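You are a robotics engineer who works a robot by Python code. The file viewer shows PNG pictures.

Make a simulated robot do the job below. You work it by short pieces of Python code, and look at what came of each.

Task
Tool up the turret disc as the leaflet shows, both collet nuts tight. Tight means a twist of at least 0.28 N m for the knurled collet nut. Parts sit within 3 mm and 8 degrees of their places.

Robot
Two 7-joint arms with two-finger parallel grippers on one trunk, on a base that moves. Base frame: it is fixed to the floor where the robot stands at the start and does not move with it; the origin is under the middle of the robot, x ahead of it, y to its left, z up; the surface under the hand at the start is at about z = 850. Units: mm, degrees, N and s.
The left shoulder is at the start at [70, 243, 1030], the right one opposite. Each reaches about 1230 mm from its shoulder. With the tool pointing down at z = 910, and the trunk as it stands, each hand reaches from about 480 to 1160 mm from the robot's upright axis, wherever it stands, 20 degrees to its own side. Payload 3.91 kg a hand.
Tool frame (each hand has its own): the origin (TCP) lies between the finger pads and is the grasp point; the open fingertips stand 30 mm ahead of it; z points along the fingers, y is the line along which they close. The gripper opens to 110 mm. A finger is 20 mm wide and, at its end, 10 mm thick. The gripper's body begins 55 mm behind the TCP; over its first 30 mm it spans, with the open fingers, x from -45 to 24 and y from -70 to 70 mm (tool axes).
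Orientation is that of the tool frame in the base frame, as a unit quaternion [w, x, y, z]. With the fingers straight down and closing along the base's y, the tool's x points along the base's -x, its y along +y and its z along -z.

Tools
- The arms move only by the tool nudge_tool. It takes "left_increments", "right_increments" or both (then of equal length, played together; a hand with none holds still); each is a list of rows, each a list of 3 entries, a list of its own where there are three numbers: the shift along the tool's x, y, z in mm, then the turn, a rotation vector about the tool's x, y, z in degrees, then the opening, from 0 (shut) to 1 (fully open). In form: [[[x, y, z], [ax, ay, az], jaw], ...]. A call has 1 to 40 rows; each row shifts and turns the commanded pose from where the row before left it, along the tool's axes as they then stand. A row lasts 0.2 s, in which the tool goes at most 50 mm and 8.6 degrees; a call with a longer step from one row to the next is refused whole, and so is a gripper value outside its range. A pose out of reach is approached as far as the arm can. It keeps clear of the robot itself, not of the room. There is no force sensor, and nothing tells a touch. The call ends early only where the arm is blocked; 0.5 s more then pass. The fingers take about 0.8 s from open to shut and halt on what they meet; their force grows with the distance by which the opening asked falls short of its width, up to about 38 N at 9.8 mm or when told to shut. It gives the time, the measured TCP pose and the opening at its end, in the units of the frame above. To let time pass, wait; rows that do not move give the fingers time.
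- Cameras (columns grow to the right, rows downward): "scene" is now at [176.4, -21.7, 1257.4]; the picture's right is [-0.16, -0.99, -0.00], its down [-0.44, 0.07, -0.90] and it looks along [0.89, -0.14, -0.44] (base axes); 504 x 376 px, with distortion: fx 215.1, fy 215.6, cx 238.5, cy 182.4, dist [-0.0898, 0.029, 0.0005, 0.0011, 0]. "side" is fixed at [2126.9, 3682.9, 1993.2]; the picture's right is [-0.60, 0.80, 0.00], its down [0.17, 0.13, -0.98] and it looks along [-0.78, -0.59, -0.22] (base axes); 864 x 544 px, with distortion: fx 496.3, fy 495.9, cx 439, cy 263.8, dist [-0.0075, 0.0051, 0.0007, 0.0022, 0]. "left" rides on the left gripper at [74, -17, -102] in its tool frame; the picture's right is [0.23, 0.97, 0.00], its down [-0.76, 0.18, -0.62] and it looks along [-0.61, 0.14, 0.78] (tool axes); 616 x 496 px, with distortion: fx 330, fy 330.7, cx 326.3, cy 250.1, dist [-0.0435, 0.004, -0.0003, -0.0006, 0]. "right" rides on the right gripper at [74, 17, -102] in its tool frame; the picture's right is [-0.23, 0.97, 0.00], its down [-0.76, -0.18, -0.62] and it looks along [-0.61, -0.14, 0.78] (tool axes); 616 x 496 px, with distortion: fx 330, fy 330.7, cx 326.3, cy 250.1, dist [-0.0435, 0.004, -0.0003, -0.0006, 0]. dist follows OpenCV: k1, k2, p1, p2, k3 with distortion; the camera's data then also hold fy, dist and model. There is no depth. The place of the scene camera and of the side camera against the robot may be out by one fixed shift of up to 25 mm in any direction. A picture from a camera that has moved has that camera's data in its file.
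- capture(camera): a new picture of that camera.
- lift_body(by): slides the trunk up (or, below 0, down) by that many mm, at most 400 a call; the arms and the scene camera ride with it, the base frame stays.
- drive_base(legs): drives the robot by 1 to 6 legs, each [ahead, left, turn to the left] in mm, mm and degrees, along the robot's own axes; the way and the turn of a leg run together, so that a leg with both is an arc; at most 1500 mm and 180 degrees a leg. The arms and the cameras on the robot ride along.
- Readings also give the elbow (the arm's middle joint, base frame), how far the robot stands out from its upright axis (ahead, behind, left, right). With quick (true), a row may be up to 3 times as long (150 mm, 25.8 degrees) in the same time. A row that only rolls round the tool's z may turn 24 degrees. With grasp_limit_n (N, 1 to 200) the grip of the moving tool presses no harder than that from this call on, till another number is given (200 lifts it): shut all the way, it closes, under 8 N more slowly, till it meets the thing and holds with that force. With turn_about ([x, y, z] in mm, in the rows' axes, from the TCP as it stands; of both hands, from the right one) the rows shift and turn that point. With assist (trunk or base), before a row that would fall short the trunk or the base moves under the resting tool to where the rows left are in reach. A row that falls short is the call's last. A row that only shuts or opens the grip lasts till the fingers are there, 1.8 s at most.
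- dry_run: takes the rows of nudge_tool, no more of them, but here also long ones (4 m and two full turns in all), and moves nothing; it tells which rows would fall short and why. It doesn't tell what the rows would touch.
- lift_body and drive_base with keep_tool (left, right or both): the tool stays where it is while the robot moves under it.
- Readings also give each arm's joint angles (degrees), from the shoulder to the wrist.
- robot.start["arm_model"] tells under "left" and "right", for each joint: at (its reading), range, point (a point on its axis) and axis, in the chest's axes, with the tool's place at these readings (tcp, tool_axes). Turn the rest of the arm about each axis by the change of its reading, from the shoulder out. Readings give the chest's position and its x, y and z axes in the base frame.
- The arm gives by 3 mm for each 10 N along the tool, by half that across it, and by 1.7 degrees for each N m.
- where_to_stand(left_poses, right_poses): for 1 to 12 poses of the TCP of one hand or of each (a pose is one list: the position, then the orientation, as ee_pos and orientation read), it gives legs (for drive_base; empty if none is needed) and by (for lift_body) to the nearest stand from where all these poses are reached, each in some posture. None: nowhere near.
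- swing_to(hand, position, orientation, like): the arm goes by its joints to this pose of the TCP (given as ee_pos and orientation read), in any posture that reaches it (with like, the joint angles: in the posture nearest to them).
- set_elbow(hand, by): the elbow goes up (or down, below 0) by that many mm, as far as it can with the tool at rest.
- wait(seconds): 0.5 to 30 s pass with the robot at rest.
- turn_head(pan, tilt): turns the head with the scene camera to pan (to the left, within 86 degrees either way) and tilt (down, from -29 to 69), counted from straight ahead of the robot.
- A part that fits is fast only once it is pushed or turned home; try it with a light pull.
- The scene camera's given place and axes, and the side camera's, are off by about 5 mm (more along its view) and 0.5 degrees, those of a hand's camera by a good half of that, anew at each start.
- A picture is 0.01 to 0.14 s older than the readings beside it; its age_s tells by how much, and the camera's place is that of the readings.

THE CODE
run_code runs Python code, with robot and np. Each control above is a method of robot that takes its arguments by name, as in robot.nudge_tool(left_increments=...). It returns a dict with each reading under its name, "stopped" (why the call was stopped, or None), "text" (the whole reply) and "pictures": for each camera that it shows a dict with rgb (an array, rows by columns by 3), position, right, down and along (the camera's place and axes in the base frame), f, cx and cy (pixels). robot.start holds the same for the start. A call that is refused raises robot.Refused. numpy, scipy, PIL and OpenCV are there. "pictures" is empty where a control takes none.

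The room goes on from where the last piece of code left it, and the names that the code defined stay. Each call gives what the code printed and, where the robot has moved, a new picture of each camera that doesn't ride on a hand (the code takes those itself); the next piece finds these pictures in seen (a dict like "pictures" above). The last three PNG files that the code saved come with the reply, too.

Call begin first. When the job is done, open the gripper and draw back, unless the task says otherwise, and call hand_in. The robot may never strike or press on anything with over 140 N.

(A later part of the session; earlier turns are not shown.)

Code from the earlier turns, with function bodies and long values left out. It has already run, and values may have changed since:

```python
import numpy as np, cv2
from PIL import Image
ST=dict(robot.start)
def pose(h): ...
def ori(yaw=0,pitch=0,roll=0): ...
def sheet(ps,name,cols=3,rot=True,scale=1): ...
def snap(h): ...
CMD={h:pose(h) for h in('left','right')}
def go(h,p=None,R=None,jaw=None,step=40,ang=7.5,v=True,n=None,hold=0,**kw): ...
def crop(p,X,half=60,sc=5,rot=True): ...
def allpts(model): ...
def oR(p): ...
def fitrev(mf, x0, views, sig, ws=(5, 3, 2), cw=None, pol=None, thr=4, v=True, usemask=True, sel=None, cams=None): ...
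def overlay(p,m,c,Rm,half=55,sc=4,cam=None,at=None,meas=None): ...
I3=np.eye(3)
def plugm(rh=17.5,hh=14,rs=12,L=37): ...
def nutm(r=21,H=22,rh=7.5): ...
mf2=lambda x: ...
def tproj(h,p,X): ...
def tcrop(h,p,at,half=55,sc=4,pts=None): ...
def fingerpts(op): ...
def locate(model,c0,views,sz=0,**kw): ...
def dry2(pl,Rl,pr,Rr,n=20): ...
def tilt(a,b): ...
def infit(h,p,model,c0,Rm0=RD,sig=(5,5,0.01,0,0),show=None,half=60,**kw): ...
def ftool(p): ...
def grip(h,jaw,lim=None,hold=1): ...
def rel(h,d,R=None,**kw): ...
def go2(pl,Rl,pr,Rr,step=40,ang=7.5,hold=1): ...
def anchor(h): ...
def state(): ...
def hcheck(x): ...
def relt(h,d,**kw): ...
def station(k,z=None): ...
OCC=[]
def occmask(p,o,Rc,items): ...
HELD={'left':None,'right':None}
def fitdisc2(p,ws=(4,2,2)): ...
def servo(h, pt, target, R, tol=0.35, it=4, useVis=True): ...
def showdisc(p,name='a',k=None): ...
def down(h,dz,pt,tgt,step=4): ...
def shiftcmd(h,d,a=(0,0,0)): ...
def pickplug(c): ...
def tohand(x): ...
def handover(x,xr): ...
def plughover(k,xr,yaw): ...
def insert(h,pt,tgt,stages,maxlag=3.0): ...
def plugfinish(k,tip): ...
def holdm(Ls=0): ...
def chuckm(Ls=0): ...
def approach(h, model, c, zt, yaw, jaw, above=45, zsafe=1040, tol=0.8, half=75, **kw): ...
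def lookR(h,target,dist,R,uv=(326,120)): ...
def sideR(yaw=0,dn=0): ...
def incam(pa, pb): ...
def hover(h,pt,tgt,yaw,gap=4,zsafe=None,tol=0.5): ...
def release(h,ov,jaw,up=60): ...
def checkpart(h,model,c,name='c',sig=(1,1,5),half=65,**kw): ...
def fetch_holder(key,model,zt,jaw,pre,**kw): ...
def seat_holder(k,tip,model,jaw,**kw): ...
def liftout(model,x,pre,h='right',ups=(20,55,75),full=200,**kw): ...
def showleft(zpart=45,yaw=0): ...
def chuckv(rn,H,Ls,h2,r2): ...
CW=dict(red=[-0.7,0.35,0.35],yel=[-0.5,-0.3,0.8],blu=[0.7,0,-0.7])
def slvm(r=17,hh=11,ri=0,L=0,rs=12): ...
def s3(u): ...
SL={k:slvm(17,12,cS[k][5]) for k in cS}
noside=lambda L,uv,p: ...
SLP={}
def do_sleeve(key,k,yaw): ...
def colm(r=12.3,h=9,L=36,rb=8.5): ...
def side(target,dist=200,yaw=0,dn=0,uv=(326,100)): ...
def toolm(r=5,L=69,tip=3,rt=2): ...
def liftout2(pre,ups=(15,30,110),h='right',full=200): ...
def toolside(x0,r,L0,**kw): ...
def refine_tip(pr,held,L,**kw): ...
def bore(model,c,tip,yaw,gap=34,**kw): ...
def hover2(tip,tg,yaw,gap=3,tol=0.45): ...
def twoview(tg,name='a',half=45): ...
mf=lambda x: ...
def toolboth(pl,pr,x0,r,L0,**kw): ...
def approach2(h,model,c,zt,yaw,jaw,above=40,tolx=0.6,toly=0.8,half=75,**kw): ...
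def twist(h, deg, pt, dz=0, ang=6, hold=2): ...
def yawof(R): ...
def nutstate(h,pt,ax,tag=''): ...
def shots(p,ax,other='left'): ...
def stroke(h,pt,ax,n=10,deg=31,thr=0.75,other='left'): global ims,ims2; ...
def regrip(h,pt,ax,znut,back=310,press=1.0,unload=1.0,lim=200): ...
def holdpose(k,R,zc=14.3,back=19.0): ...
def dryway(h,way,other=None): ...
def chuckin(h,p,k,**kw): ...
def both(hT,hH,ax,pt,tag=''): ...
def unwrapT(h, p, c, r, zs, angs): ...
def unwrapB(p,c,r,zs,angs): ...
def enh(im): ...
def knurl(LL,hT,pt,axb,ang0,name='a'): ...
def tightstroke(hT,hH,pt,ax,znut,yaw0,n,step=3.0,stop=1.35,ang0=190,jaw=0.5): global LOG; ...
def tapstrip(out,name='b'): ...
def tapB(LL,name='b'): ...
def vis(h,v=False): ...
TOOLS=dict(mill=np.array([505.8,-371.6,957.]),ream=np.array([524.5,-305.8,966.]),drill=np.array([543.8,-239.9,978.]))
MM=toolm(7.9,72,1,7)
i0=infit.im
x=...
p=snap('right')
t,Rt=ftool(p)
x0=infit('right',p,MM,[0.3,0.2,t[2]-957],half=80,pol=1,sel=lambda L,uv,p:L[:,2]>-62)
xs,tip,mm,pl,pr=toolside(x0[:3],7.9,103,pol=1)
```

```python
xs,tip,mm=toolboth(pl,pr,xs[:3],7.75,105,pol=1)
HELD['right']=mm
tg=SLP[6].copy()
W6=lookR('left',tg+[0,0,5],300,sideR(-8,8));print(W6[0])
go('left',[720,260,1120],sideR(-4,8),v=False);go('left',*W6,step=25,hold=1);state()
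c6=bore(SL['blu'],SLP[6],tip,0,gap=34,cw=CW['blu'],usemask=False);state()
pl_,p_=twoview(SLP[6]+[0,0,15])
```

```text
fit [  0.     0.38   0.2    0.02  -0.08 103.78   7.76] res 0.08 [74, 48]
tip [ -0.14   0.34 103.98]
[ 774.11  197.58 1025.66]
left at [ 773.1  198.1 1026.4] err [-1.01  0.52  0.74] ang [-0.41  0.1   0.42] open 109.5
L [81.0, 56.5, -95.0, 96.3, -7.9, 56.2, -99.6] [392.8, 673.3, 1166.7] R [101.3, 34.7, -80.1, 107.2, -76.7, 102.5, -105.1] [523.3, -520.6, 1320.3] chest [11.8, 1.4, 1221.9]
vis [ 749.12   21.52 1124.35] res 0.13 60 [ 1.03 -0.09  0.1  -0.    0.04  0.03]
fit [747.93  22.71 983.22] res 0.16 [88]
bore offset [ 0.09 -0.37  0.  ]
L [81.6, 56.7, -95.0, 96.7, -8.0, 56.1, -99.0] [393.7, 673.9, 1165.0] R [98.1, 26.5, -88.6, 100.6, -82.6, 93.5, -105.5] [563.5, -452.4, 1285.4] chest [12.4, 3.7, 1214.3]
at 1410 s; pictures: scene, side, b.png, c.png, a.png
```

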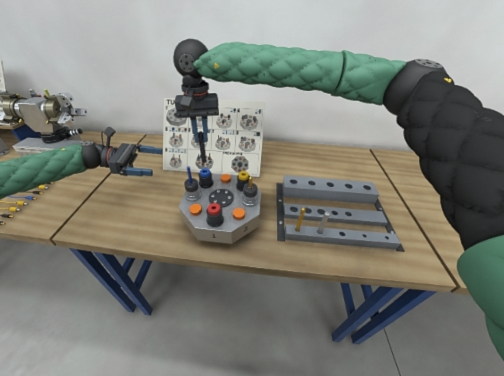

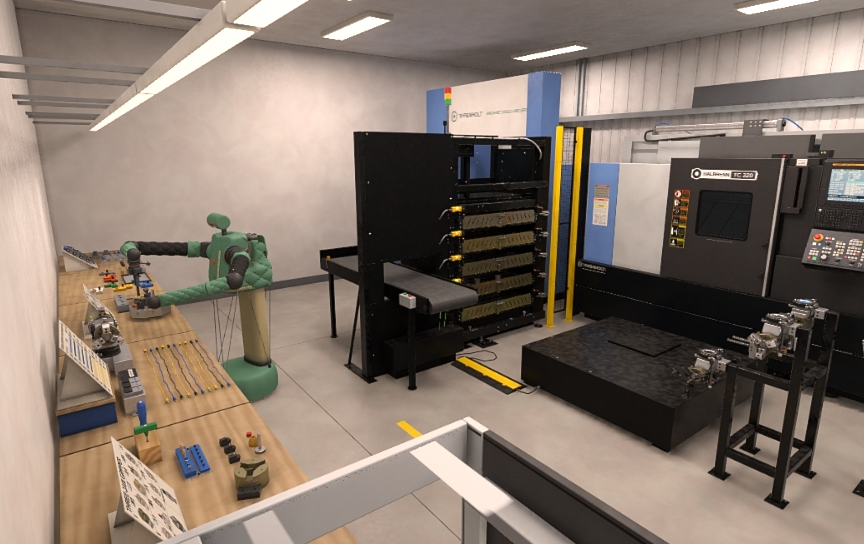

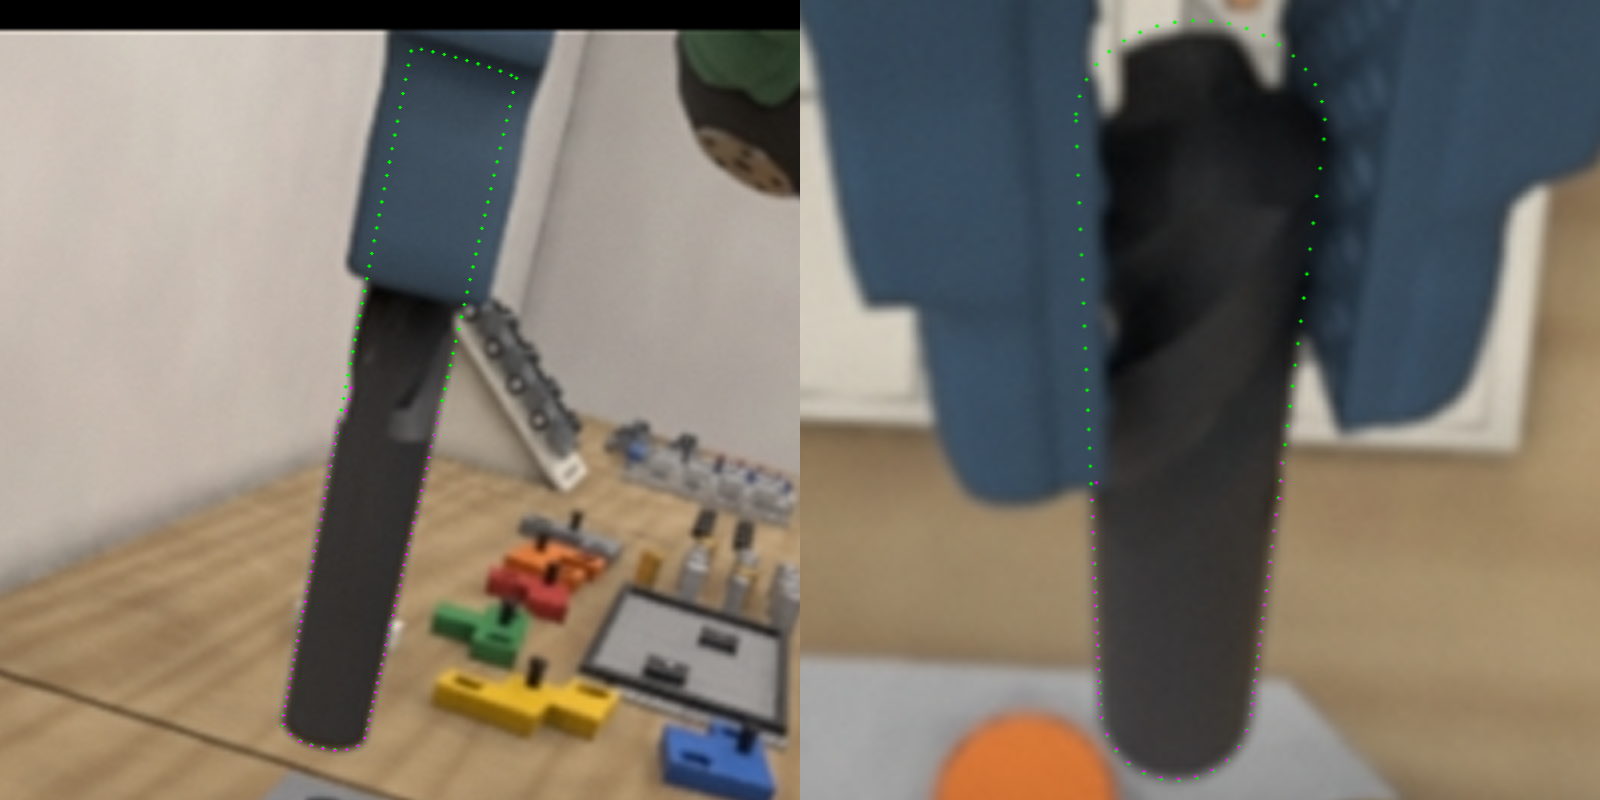

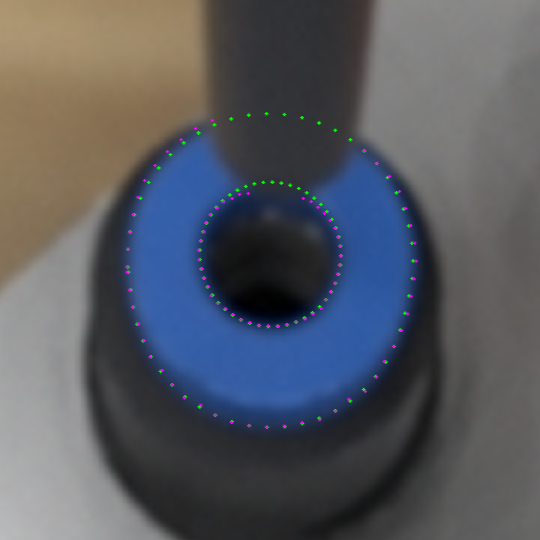

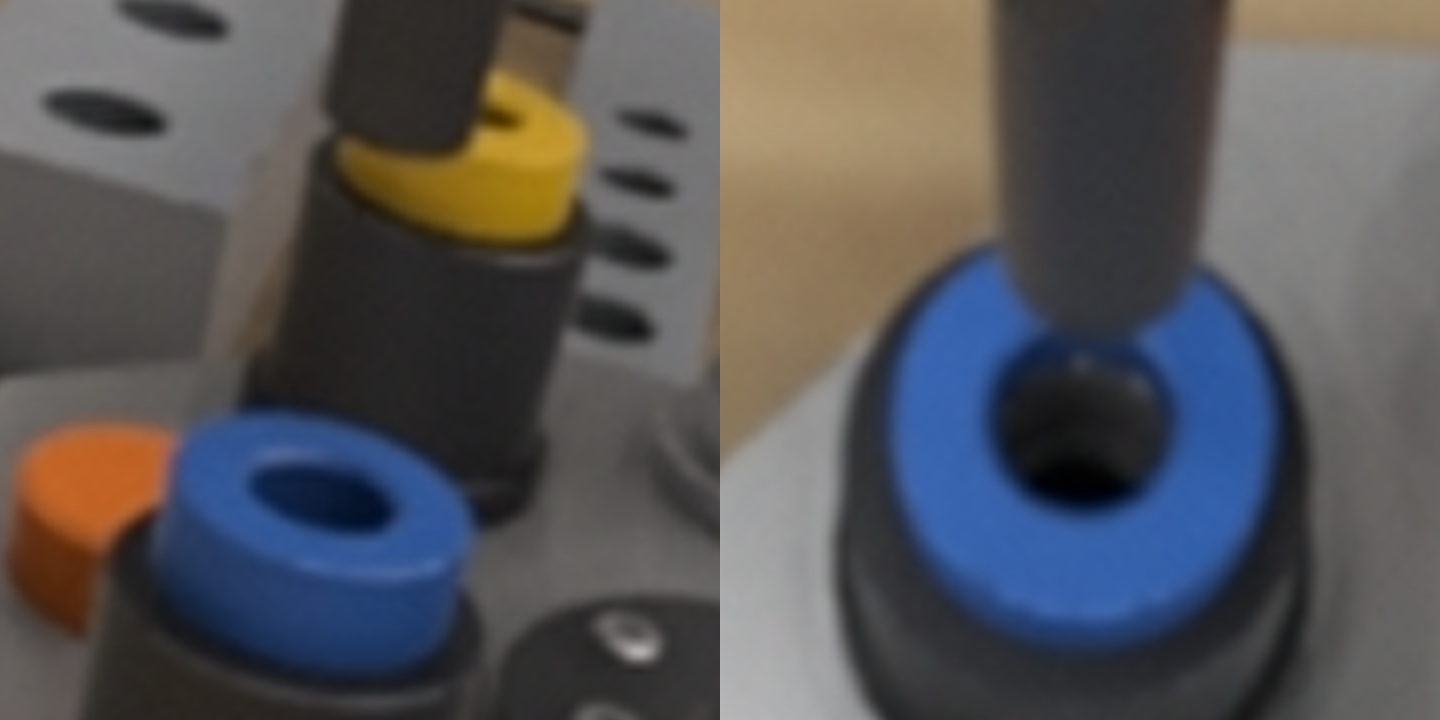

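```python
tg=np.r_[(c6[:2]*2+SLP[6][:2])/3,983.0]
p=hover2(tip,tg,0,gap=3,tol=0.4)
pl_,p_=twoview(tg,half=36)
```

```text
servo err [-0.58 -0.12  0.09] [0.18 0.08 0.1 ]
 servo err [ 0.54 -0.34  0.1 ] [0.24 0.13 0.14]
 servo err [-0.92 -0.78 -0.01] [-0.23  0.1  -0.34]
 servo err [ 0.24 -0.05 -0.94] [-0.16  0.02  0.14]
at 1413 s; pictures: scene, side, a.png
```

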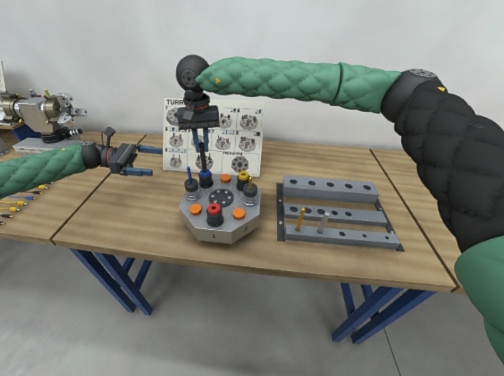

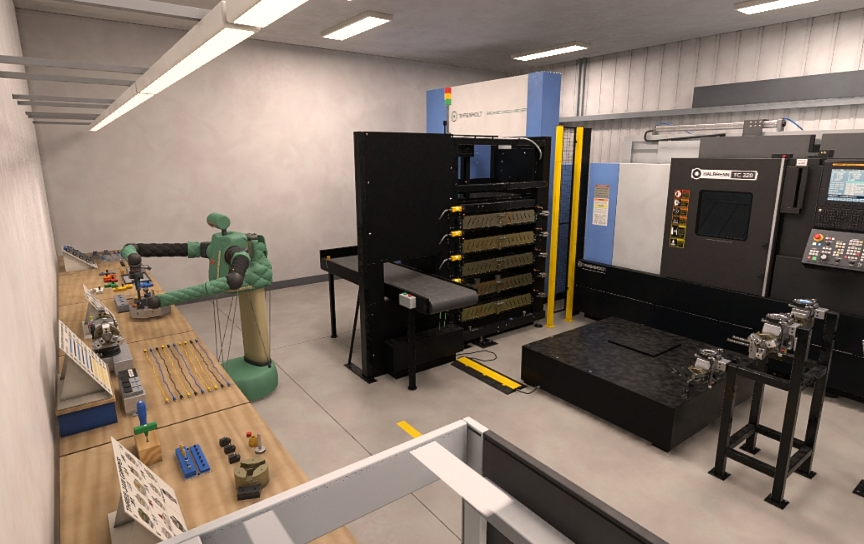

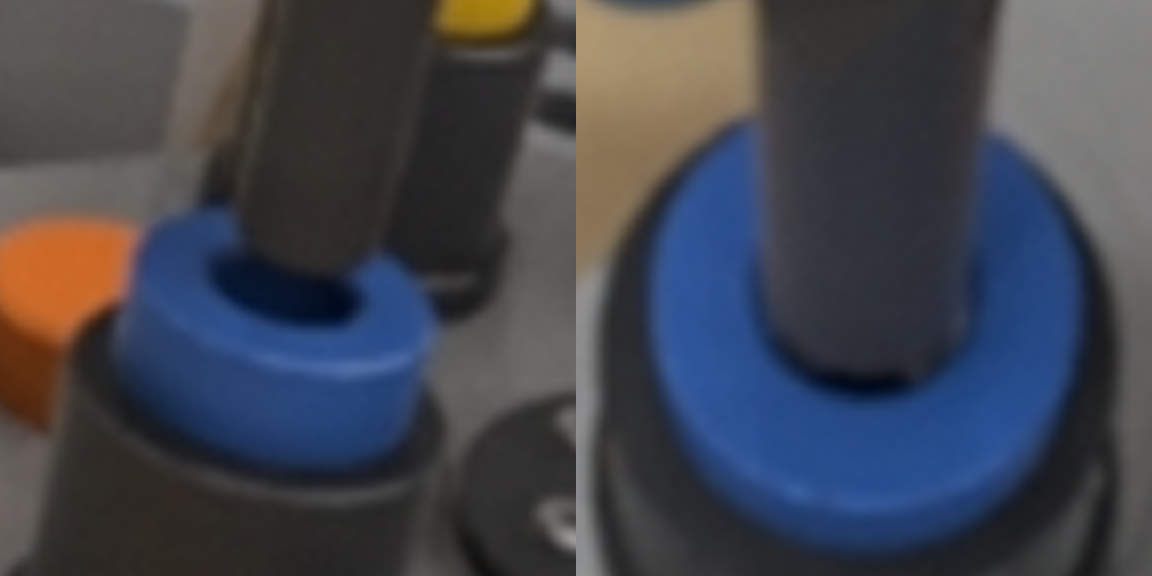

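```python
def relfit(pl_,p_,tg,col,r,tipw,name='a',pol=1,cwt=None,half=36):
    # sleeve and shank tip from two views; returns tip - sleeve top
    res=[];ims=[];views=[pl_,p_]
    SH=dict(pieces=[[(r-.6,0),(r,.6),(r,30)]])
    S2=dict(pieces=SL[col]['pieces'],rims=SL[col]['rims'])
    cams=[]
    for p in views:
        o,Rc=oR(p);d=(tg-o)/np.linalg.norm(tg-o);u=np.cross(d,[0,0,1]);u/=np.linalg.norm(u);v_=np.cross(u,d)
        mf=lambda x:(S2,tg+x[0]*u+x[1]*v_,I3)
        side=lambda L,uv,p:~((np.abs(L@u)<r+1.2)&(L@np.r_[d[:2],0]>0))
        xs_=fitrev(mf,[0,0],[p],[3,3],ws=(4,3,2),cw=CW[col],usemask=False,sel=side,v=False)
        sh=xs_[0]*u+xs_[1]*v_;cams.append((o-sh,Rc))
        ims.append(overlay(p,*mf(xs_),half=half,sc=7,meas=fitrev.M[0]))
    mf=lambda x:(SH,x[:3],I3)
    xt=fitrev(mf,tipw,views,[3,3,3],ws=(4,3,2),cams=cams,usemask=False,pol=pol,cw=cwt)
    for p,cm,M in zip(views,cams,fitrev.M): ims.append(overlay(p,*mf(xt),cam=cm,half=half,sc=7,meas=M))
    ims[0]=ims[0][::-1,::-1];ims[2]=ims[2][::-1,::-1]
    sheet(ims,name,cols=2);print('tip - sleeve',xt-tg,' predicted',tipw-tg)
    return xt-tg
t,Rt=ftool(p_)
d=relfit(pl_,p_,tg,'blu',7.76,t+Rt@tip,pol=None)
```

```text
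fit [746.45  23.12 988.24] res 0.32 [29, 16]
tip - sleeve [-1.46  0.29  5.24]  predicted [-0.26  0.06  3.95]
at 1413 s; pictures: a.png
```

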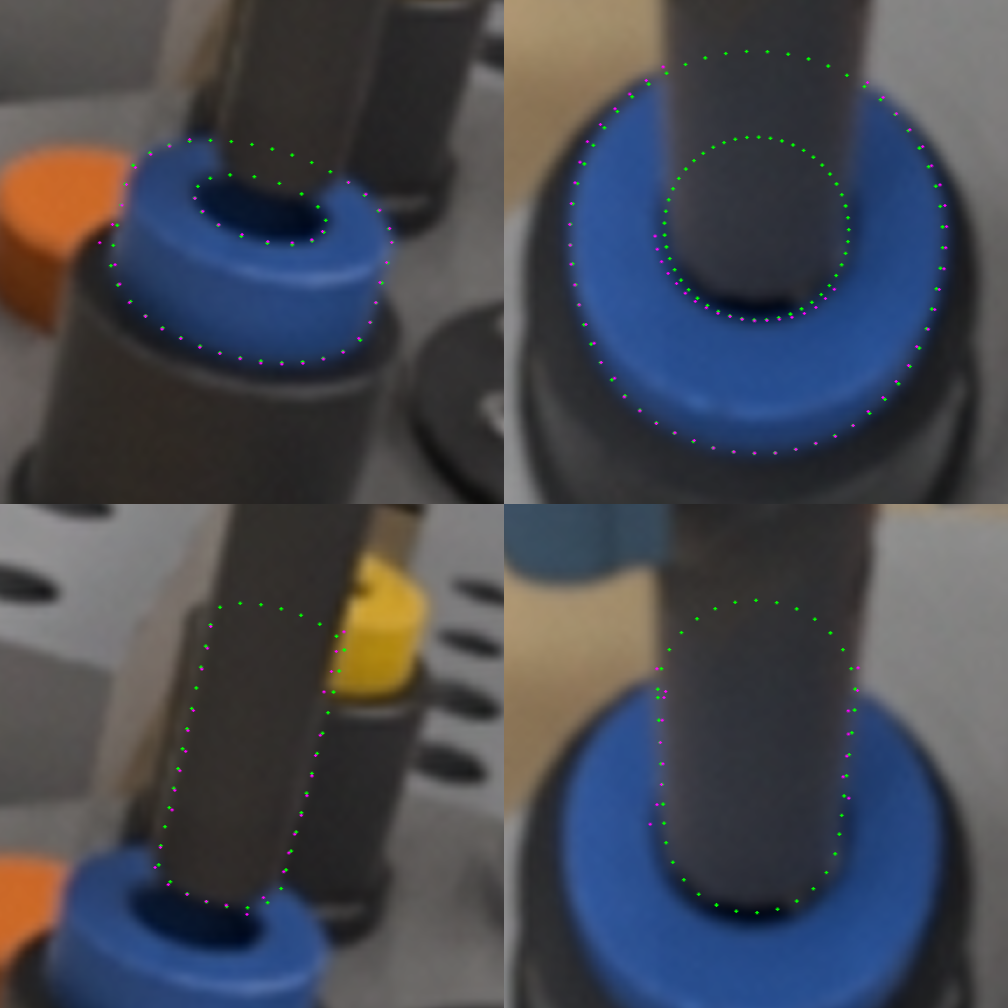

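```python
tg2=tg+[1.1,-0.15,-1.3]
p=servo('right',tip,tg2+[0,0,2.5],ori(0),tol=0.35,it=5)
pl_,p_=twoview(tg,'b',half=36);t,Rt=ftool(p_)
d=relfit(pl_,p_,tg,'blu',7.76,t+Rt@tip-(tg2-tg),pol=None)
```

```text
servo err [ 1.35 -0.22 -2.78] [-0.15  0.02  0.14]
 servo err [1.22 0.07 0.33] [-0.19  0.05  0.11]
 servo err [-0.8   0.3   0.16] [-0.14  0.01  0.17]
 servo err [ 0.34 -0.07 -0.06] [-0.19  0.1   0.12]
fit [747.68  22.89 981.84] res 0.42 [31, 20]
tip - sleeve [-0.23  0.06 -1.16]  predicted [-0.34  0.07  2.56]
at 1416 s; pictures: scene, side, b.png, a.png
```

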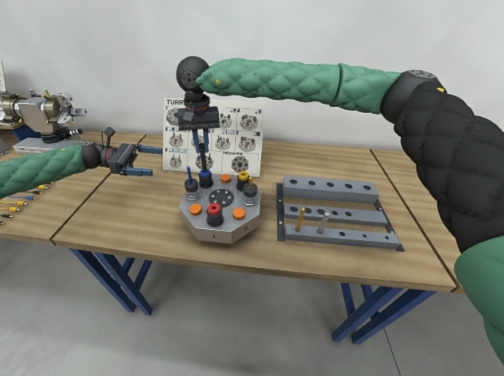

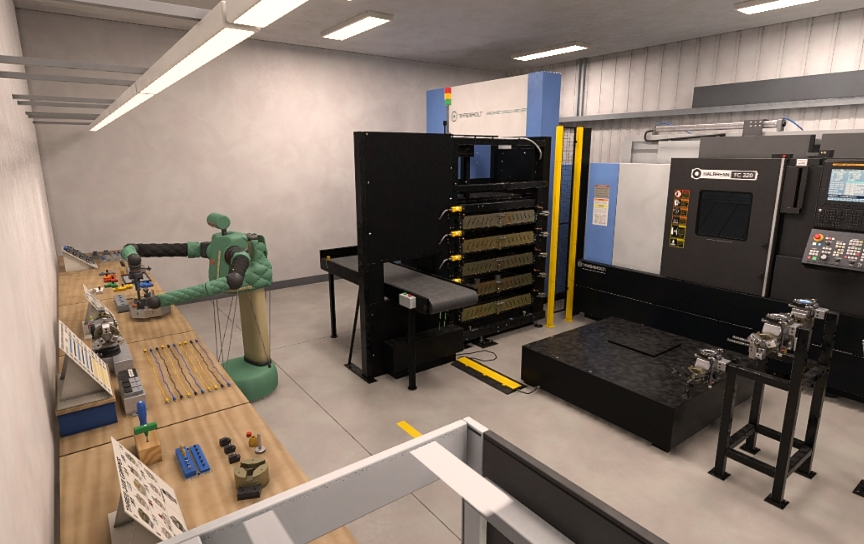

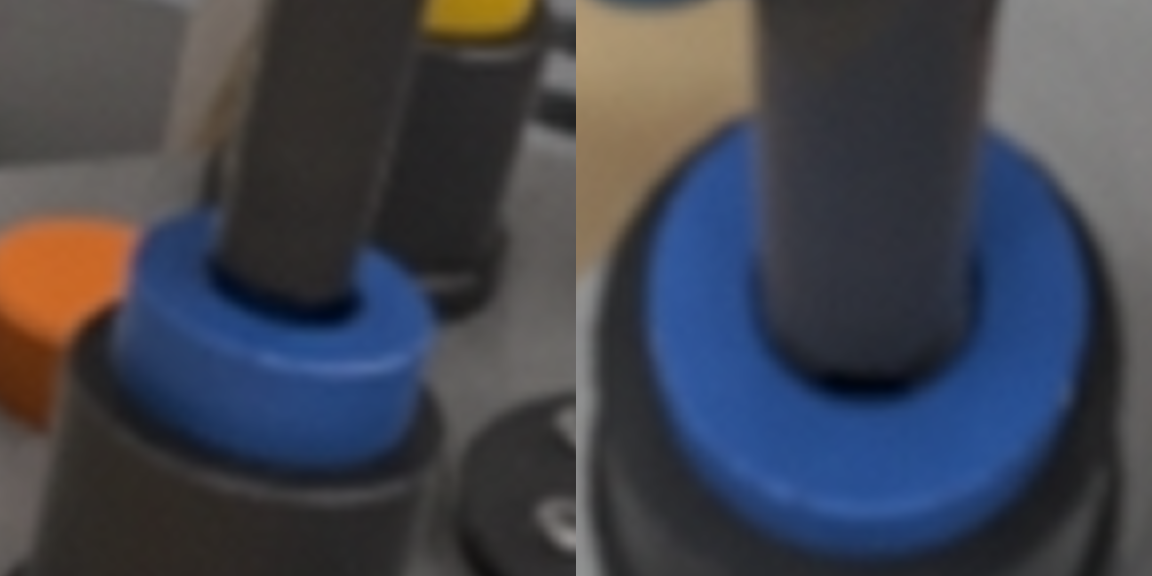

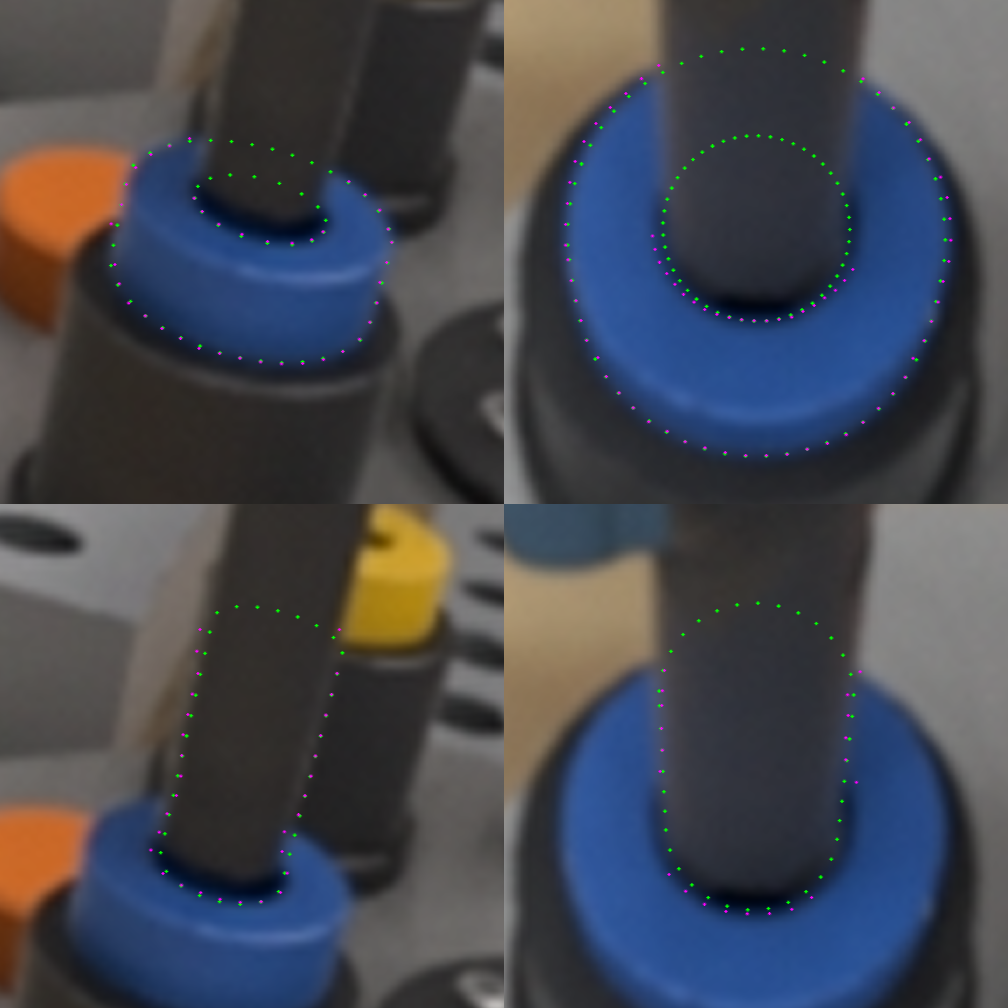

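```python
e,ov,p=insert('right',tip,tg2,[3,3,4,6,8,8,4,3,3,3,3,3,3,3],maxlag=2.0)
pl_,p_=twoview(tg+[0,0,20],half=50)
```

```text
down 3 pt-tgt [ 0.01  0.26 -0.96] lag [ 2.1  -0.25  0.98] tilt [ 0.13 -0.24  0.05] 15.1
down 3 pt-tgt [-0.08  0.37 -4.1 ] lag [ 2.08 -0.04  0.83] tilt [ 0.08 -0.2   0.05] 15.1
down 4 pt-tgt [-0.15  0.26 -7.73] lag [ 1.98 -0.19  1.2 ] tilt [ 0.1  -0.22  0.05] 15.1
down 6 pt-tgt [ -0.14   0.51 -12.59] lag [ 1.79 -0.01  2.34] tilt [ 0.14 -0.33  0.07] 15.1
down 8 pt-tgt [ -0.65   0.98 -21.49] lag [1.45 0.49 1.45] tilt [ 0.13 -0.24  0.02] 15.1
down 8 pt-tgt [ -0.22   0.42 -29.86] lag [ 1.81 -0.09  1.07] tilt [ 0.13 -0.27  0.03] 15.1
down 4 pt-tgt [ -0.37   0.14 -33.94] lag [ 1.61 -0.41  0.99] tilt [ 0.16 -0.31  0.06] 15.1
down 3 pt-tgt [ -0.11   0.25 -36.92] lag [ 1.95 -0.32  1.01] tilt [ 0.16 -0.26  0.01] 15.1
down 3 pt-tgt [ -0.02   0.37 -40.06] lag [ 2.09 -0.14  0.87] tilt [ 0.14 -0.23  0.05] 15.1
down 3 pt-tgt [  0.05   0.5  -43.24] lag [2.15 0.05 0.69] tilt [ 0.1  -0.24  0.08] 15.1
down 3 pt-tgt [  0.14   0.07 -45.39] lag [ 2.28 -0.5   1.54] tilt [ 0.17 -0.21  0.05] 15.1
down 3 pt-tgt [  0.13   0.11 -45.67] lag [ 2.27 -0.29  4.27] tilt [ 0.07 -0.21  0.05] 15.1
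contact, overtravel 2.8
at 1425 s; pictures: scene, side, a.png
```

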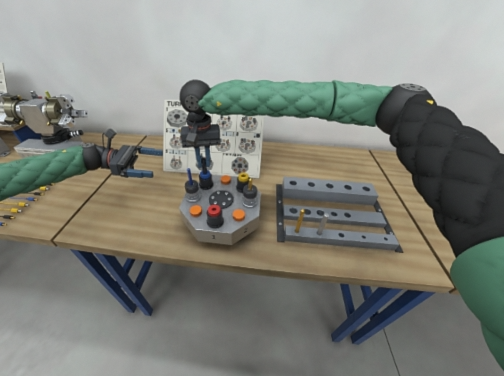

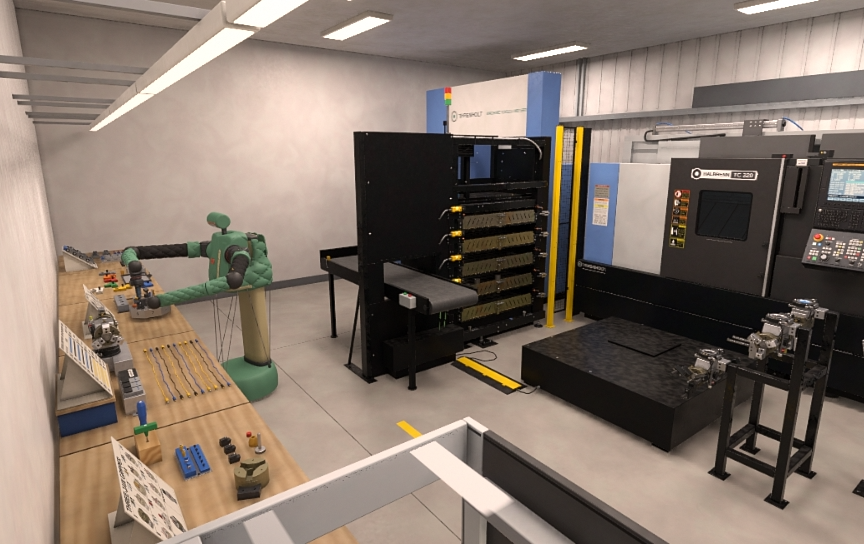

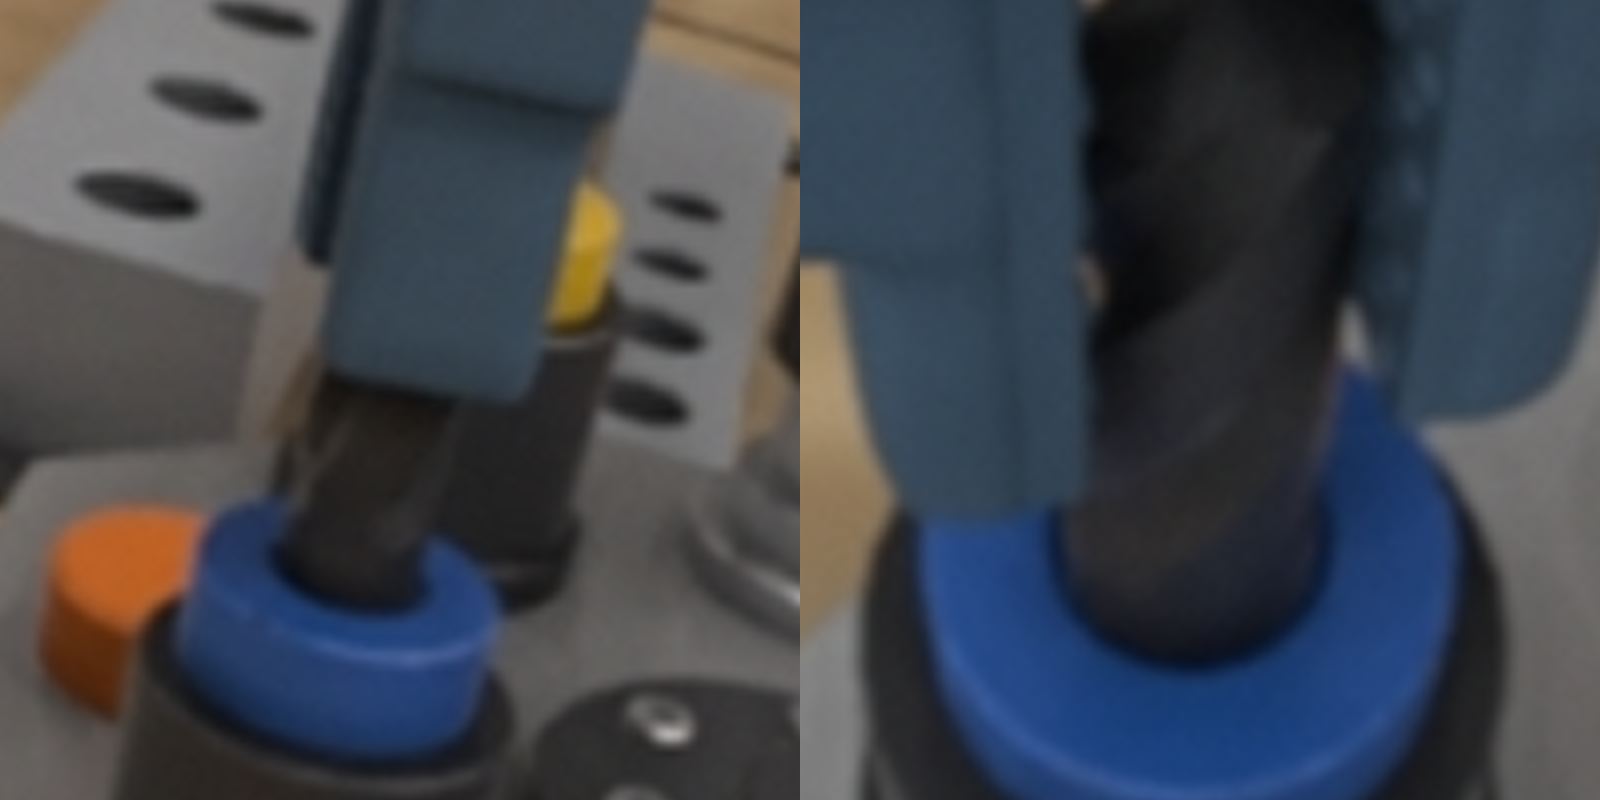

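```python
e,lag,p=down('right',2,tip,tg2,step=2)
release('right',lag[2]-1.0,0.33,up=55)
top6=np.r_[tg[:2],tg2[2]+e[2]+103.8];print(top6)
x6=checkpart('right',toolm(7.8,55,1,7),top6,sig=(1,1,0),half=75,pol=1)
rel('right',[0,0,110],hold=1,v=False)
OCC.append((toolm(7.9,100,1,7),top6,I3))
pl_=snap('left');Image.fromarray(crop(pl_,tg+[0,0,20],100,4,rot=False)).save('a.png')
```

```text
down 2 pt-tgt [  0.19   0.06 -45.67] lag [ 2.39 -0.26  6.26] tilt [ 0.03 -0.18 -0.01] 15.1
right opening 36.1 err [ 0.35 -0.39  1.39]
[ 747.9    22.83 1039.83]
vis [ 749.57   22.   1094.27] res 0.15 65 [ 0.38  0.12 -0.11 -0.01  0.01  0.  ]
fit [ 746.15   22.63 1039.83] res 0.32 [24]
offset from place [-1.75 -0.2   0.  ]
at 1430 s; pictures: scene, side, c.png, a.png
```

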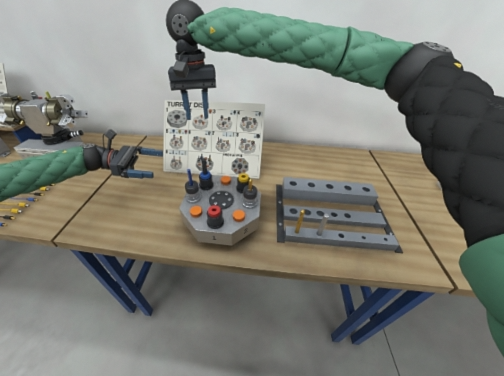

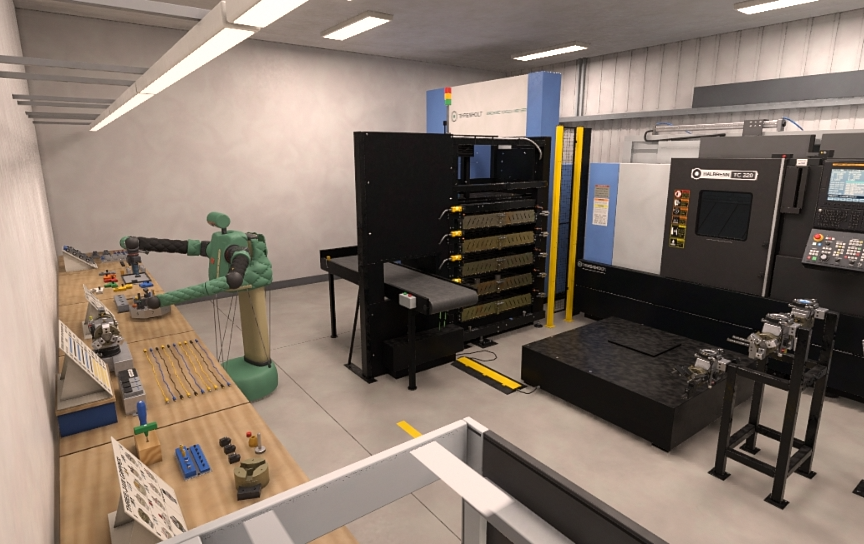

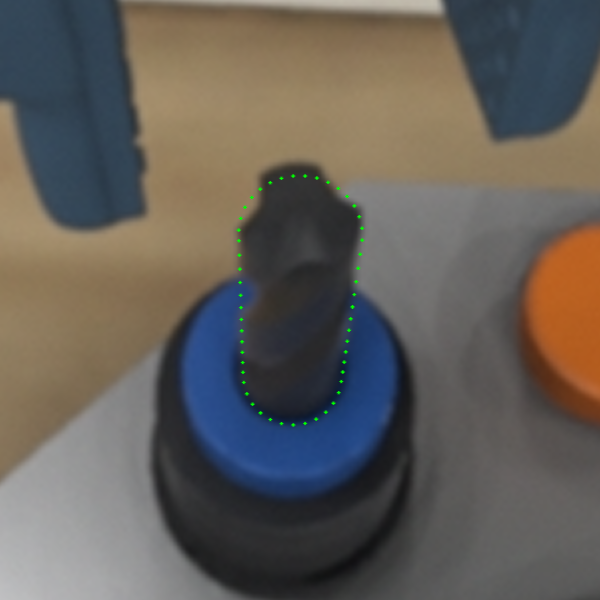

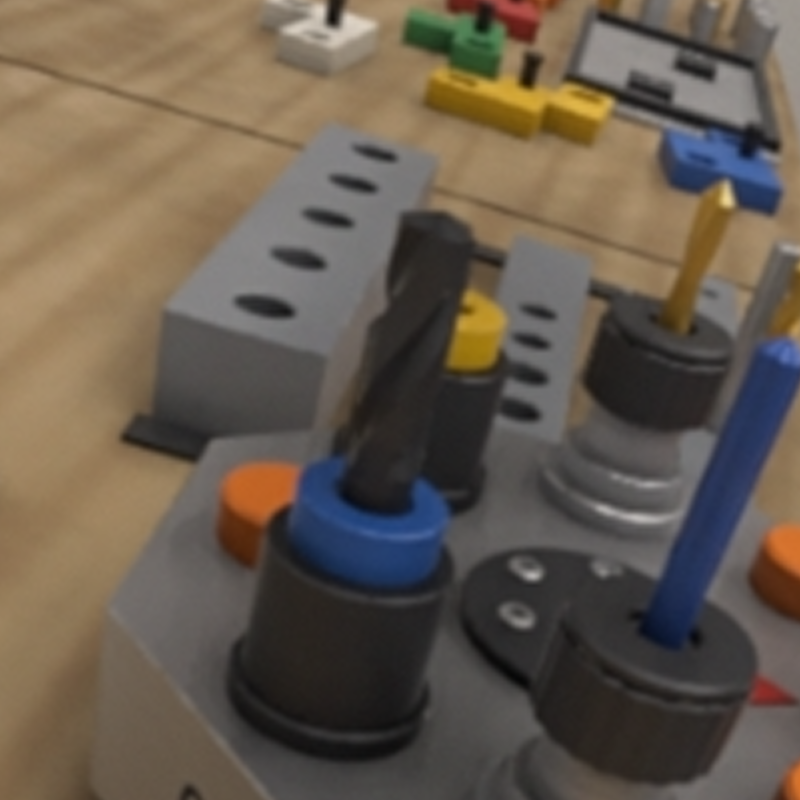

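```python
go('left',[720,260,1120],sideR(-4,8),v=False)
go('right',[600,-230,1200],ori(-106),jaw=0.36,v=False)
c=TOOLS['ream'];go('right',[c[0],c[1],1060],ori(-106),hold=2);anchor('right')
RM=toolm(6.8,80,1.5,5.5)
p=snap('right');t,Rt=ftool(p);x=infit('right',p,RM,Rt.T@(c-t),half=80,sel=lambda L,uv,p:L[:,2]>-70);print(t+Rt@x[:3])
Image.fromarray(infit.im).save('a.png');state()
```

```text
right at [ 524.9 -306.2 1060.5] err [ 0.4 -0.4  0.5] ang [-0.18 -0.14  0.15] open 39.0
fit [ 2.03 -1.53 94.48  0.    0.  ] res 0.3 [18]
[ 524.07 -303.9   965.99]
L [87.4, 67.5, -93.1, 105.6, -8.6, 55.3, -91.0] [306.9, 728.6, 1199.5] R [101.4, 71.7, -96.4, 137.0, -85.0, 90.3, -9.0] [272.1, -741.7, 1248.6] chest [9.9, 2.2, 1211.0]
at 1437 s; pictures: scene, side, a.png
```

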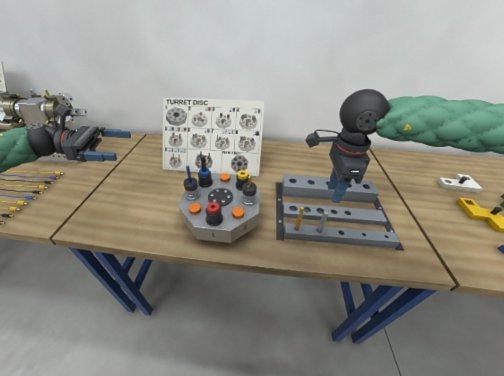

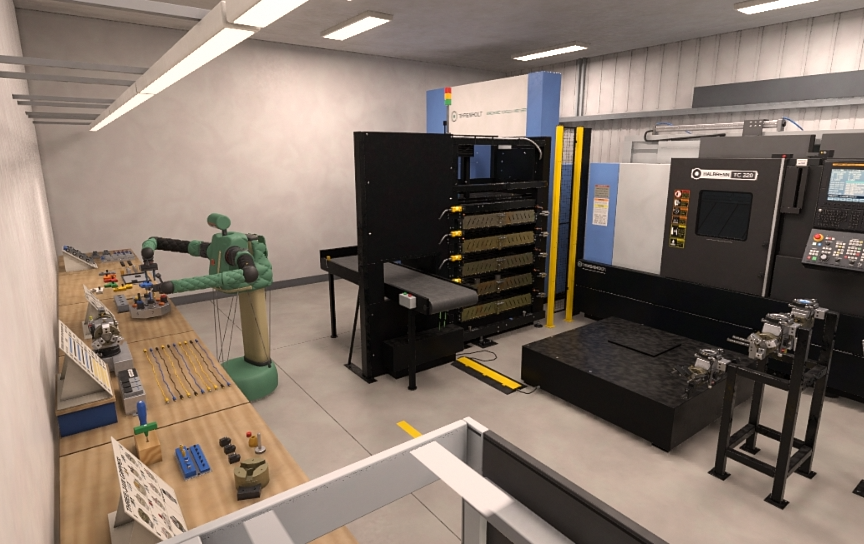

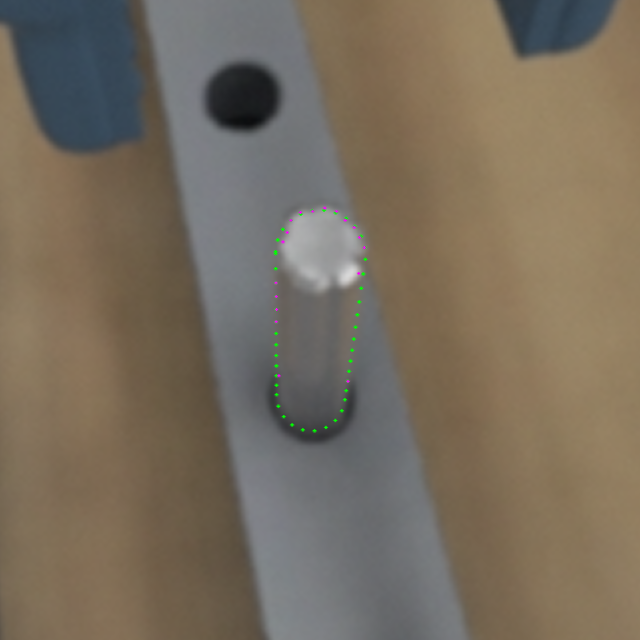

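```python
x=approach2('right',RM,np.array([524.3,-304.8,965.]),1.0,-106,0.36,above=40,tolx=1.0,half=80,thr=2.5,sel=lambda L,uv,p:L[:,2]>-70);state()
```

```text
fit [-1.03 -0.88 40.    0.    0.  ] res 0.24 [32]
fit [-1.94  0.21  1.99  0.    0.  ] res 0.43 [47]
fit [-1.53 -0.89  2.68  0.    0.  ] res 0.66 [51]
fit [-0.54 -0.76  2.38  0.    0.  ] res 0.73 [51]
  part in base [ 524.51 -307.15  965.  ] tilt [ 0.16 -0.2   0.11]
L [86.7, 67.5, -92.5, 105.6, -8.9, 55.3, -91.0] [311.1, 728.9, 1199.5] R [91.9, 71.6, -99.6, 136.8, -95.7, 83.8, -8.6] [275.9, -744.6, 1214.3] chest [9.3, 1.0, 1213.2]
at 1442 s; pictures: scene, side, a.png
```

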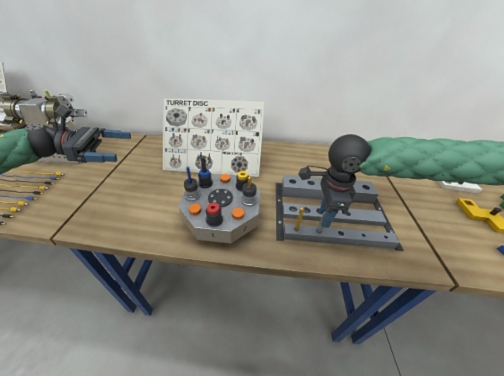

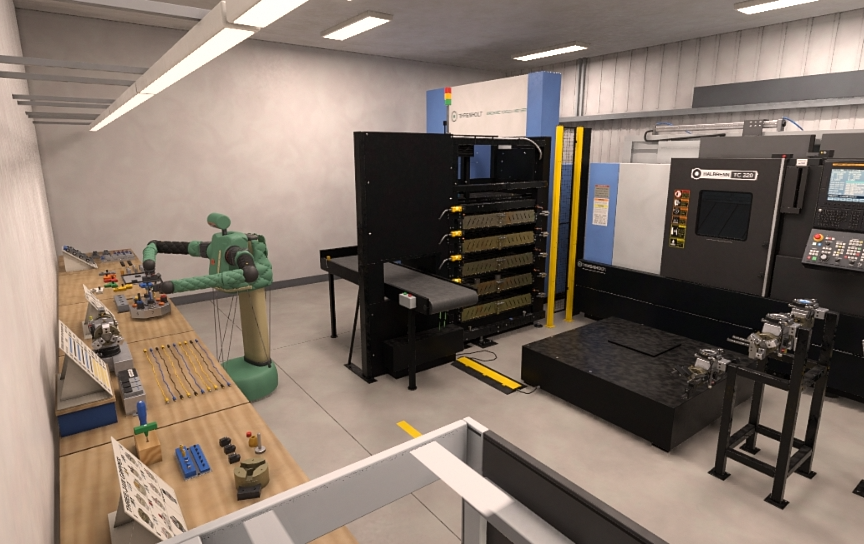

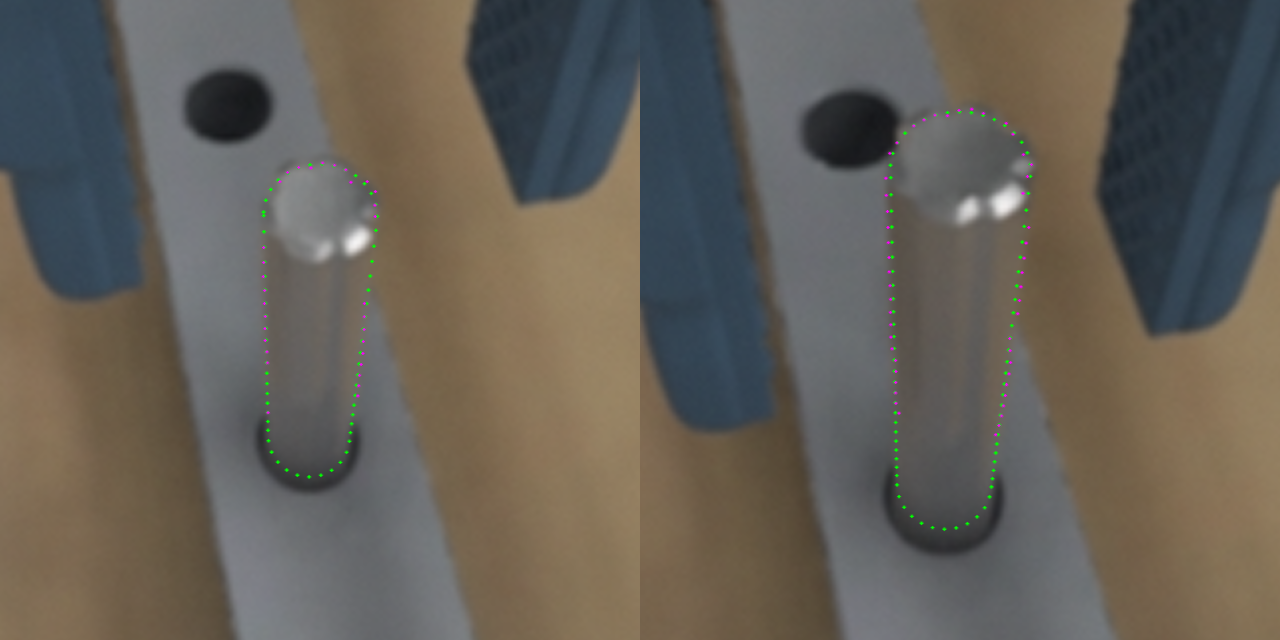

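```python
relt('right',[0.8,-1.0,0],hold=2,v=False)
p=snap('right');t,Rt=ftool(p);x0=infit('right',p,RM,[0.3,0.2,t[2]-967.5],half=80,thr=2.5,sel=lambda L,uv,p:L[:,2]>-70)
liftout2(0.2,ups=(15,30,120))
print(ST['right_opening'])
go('right',[540,-290,1240],v=False)
xs,tip,mm,pl,pr=toolside(x0[:3],6.8,114,thr=3)
xs,tip,mm=toolboth(pl,pr,xs[:3],xs[6],xs[5]-1,thr=3)
```

```text
fit [ 0.73  0.97 -0.56  0.    0.  ] res 0.26 [48]
right opening 22.2 err [ 1.06  0.38 -0.6 ]
right opening 13.8 err [2.56 0.58 0.7 ]
right opening 13.3 err [2.66 0.88 0.7 ]
13.3
fit [ -0.31   0.35  -0.56   0.     0.38 116.28   6.81] res 0.1 [97]
tip [  0.45   0.35 115.72]
fit [ -0.21   0.28  -0.56  -0.02   0.29 115.23   6.88] res 0.14 [84, 49]
tip [  0.38   0.33 114.67]
at 1456 s; pictures: scene, side, a.png, b.png
```

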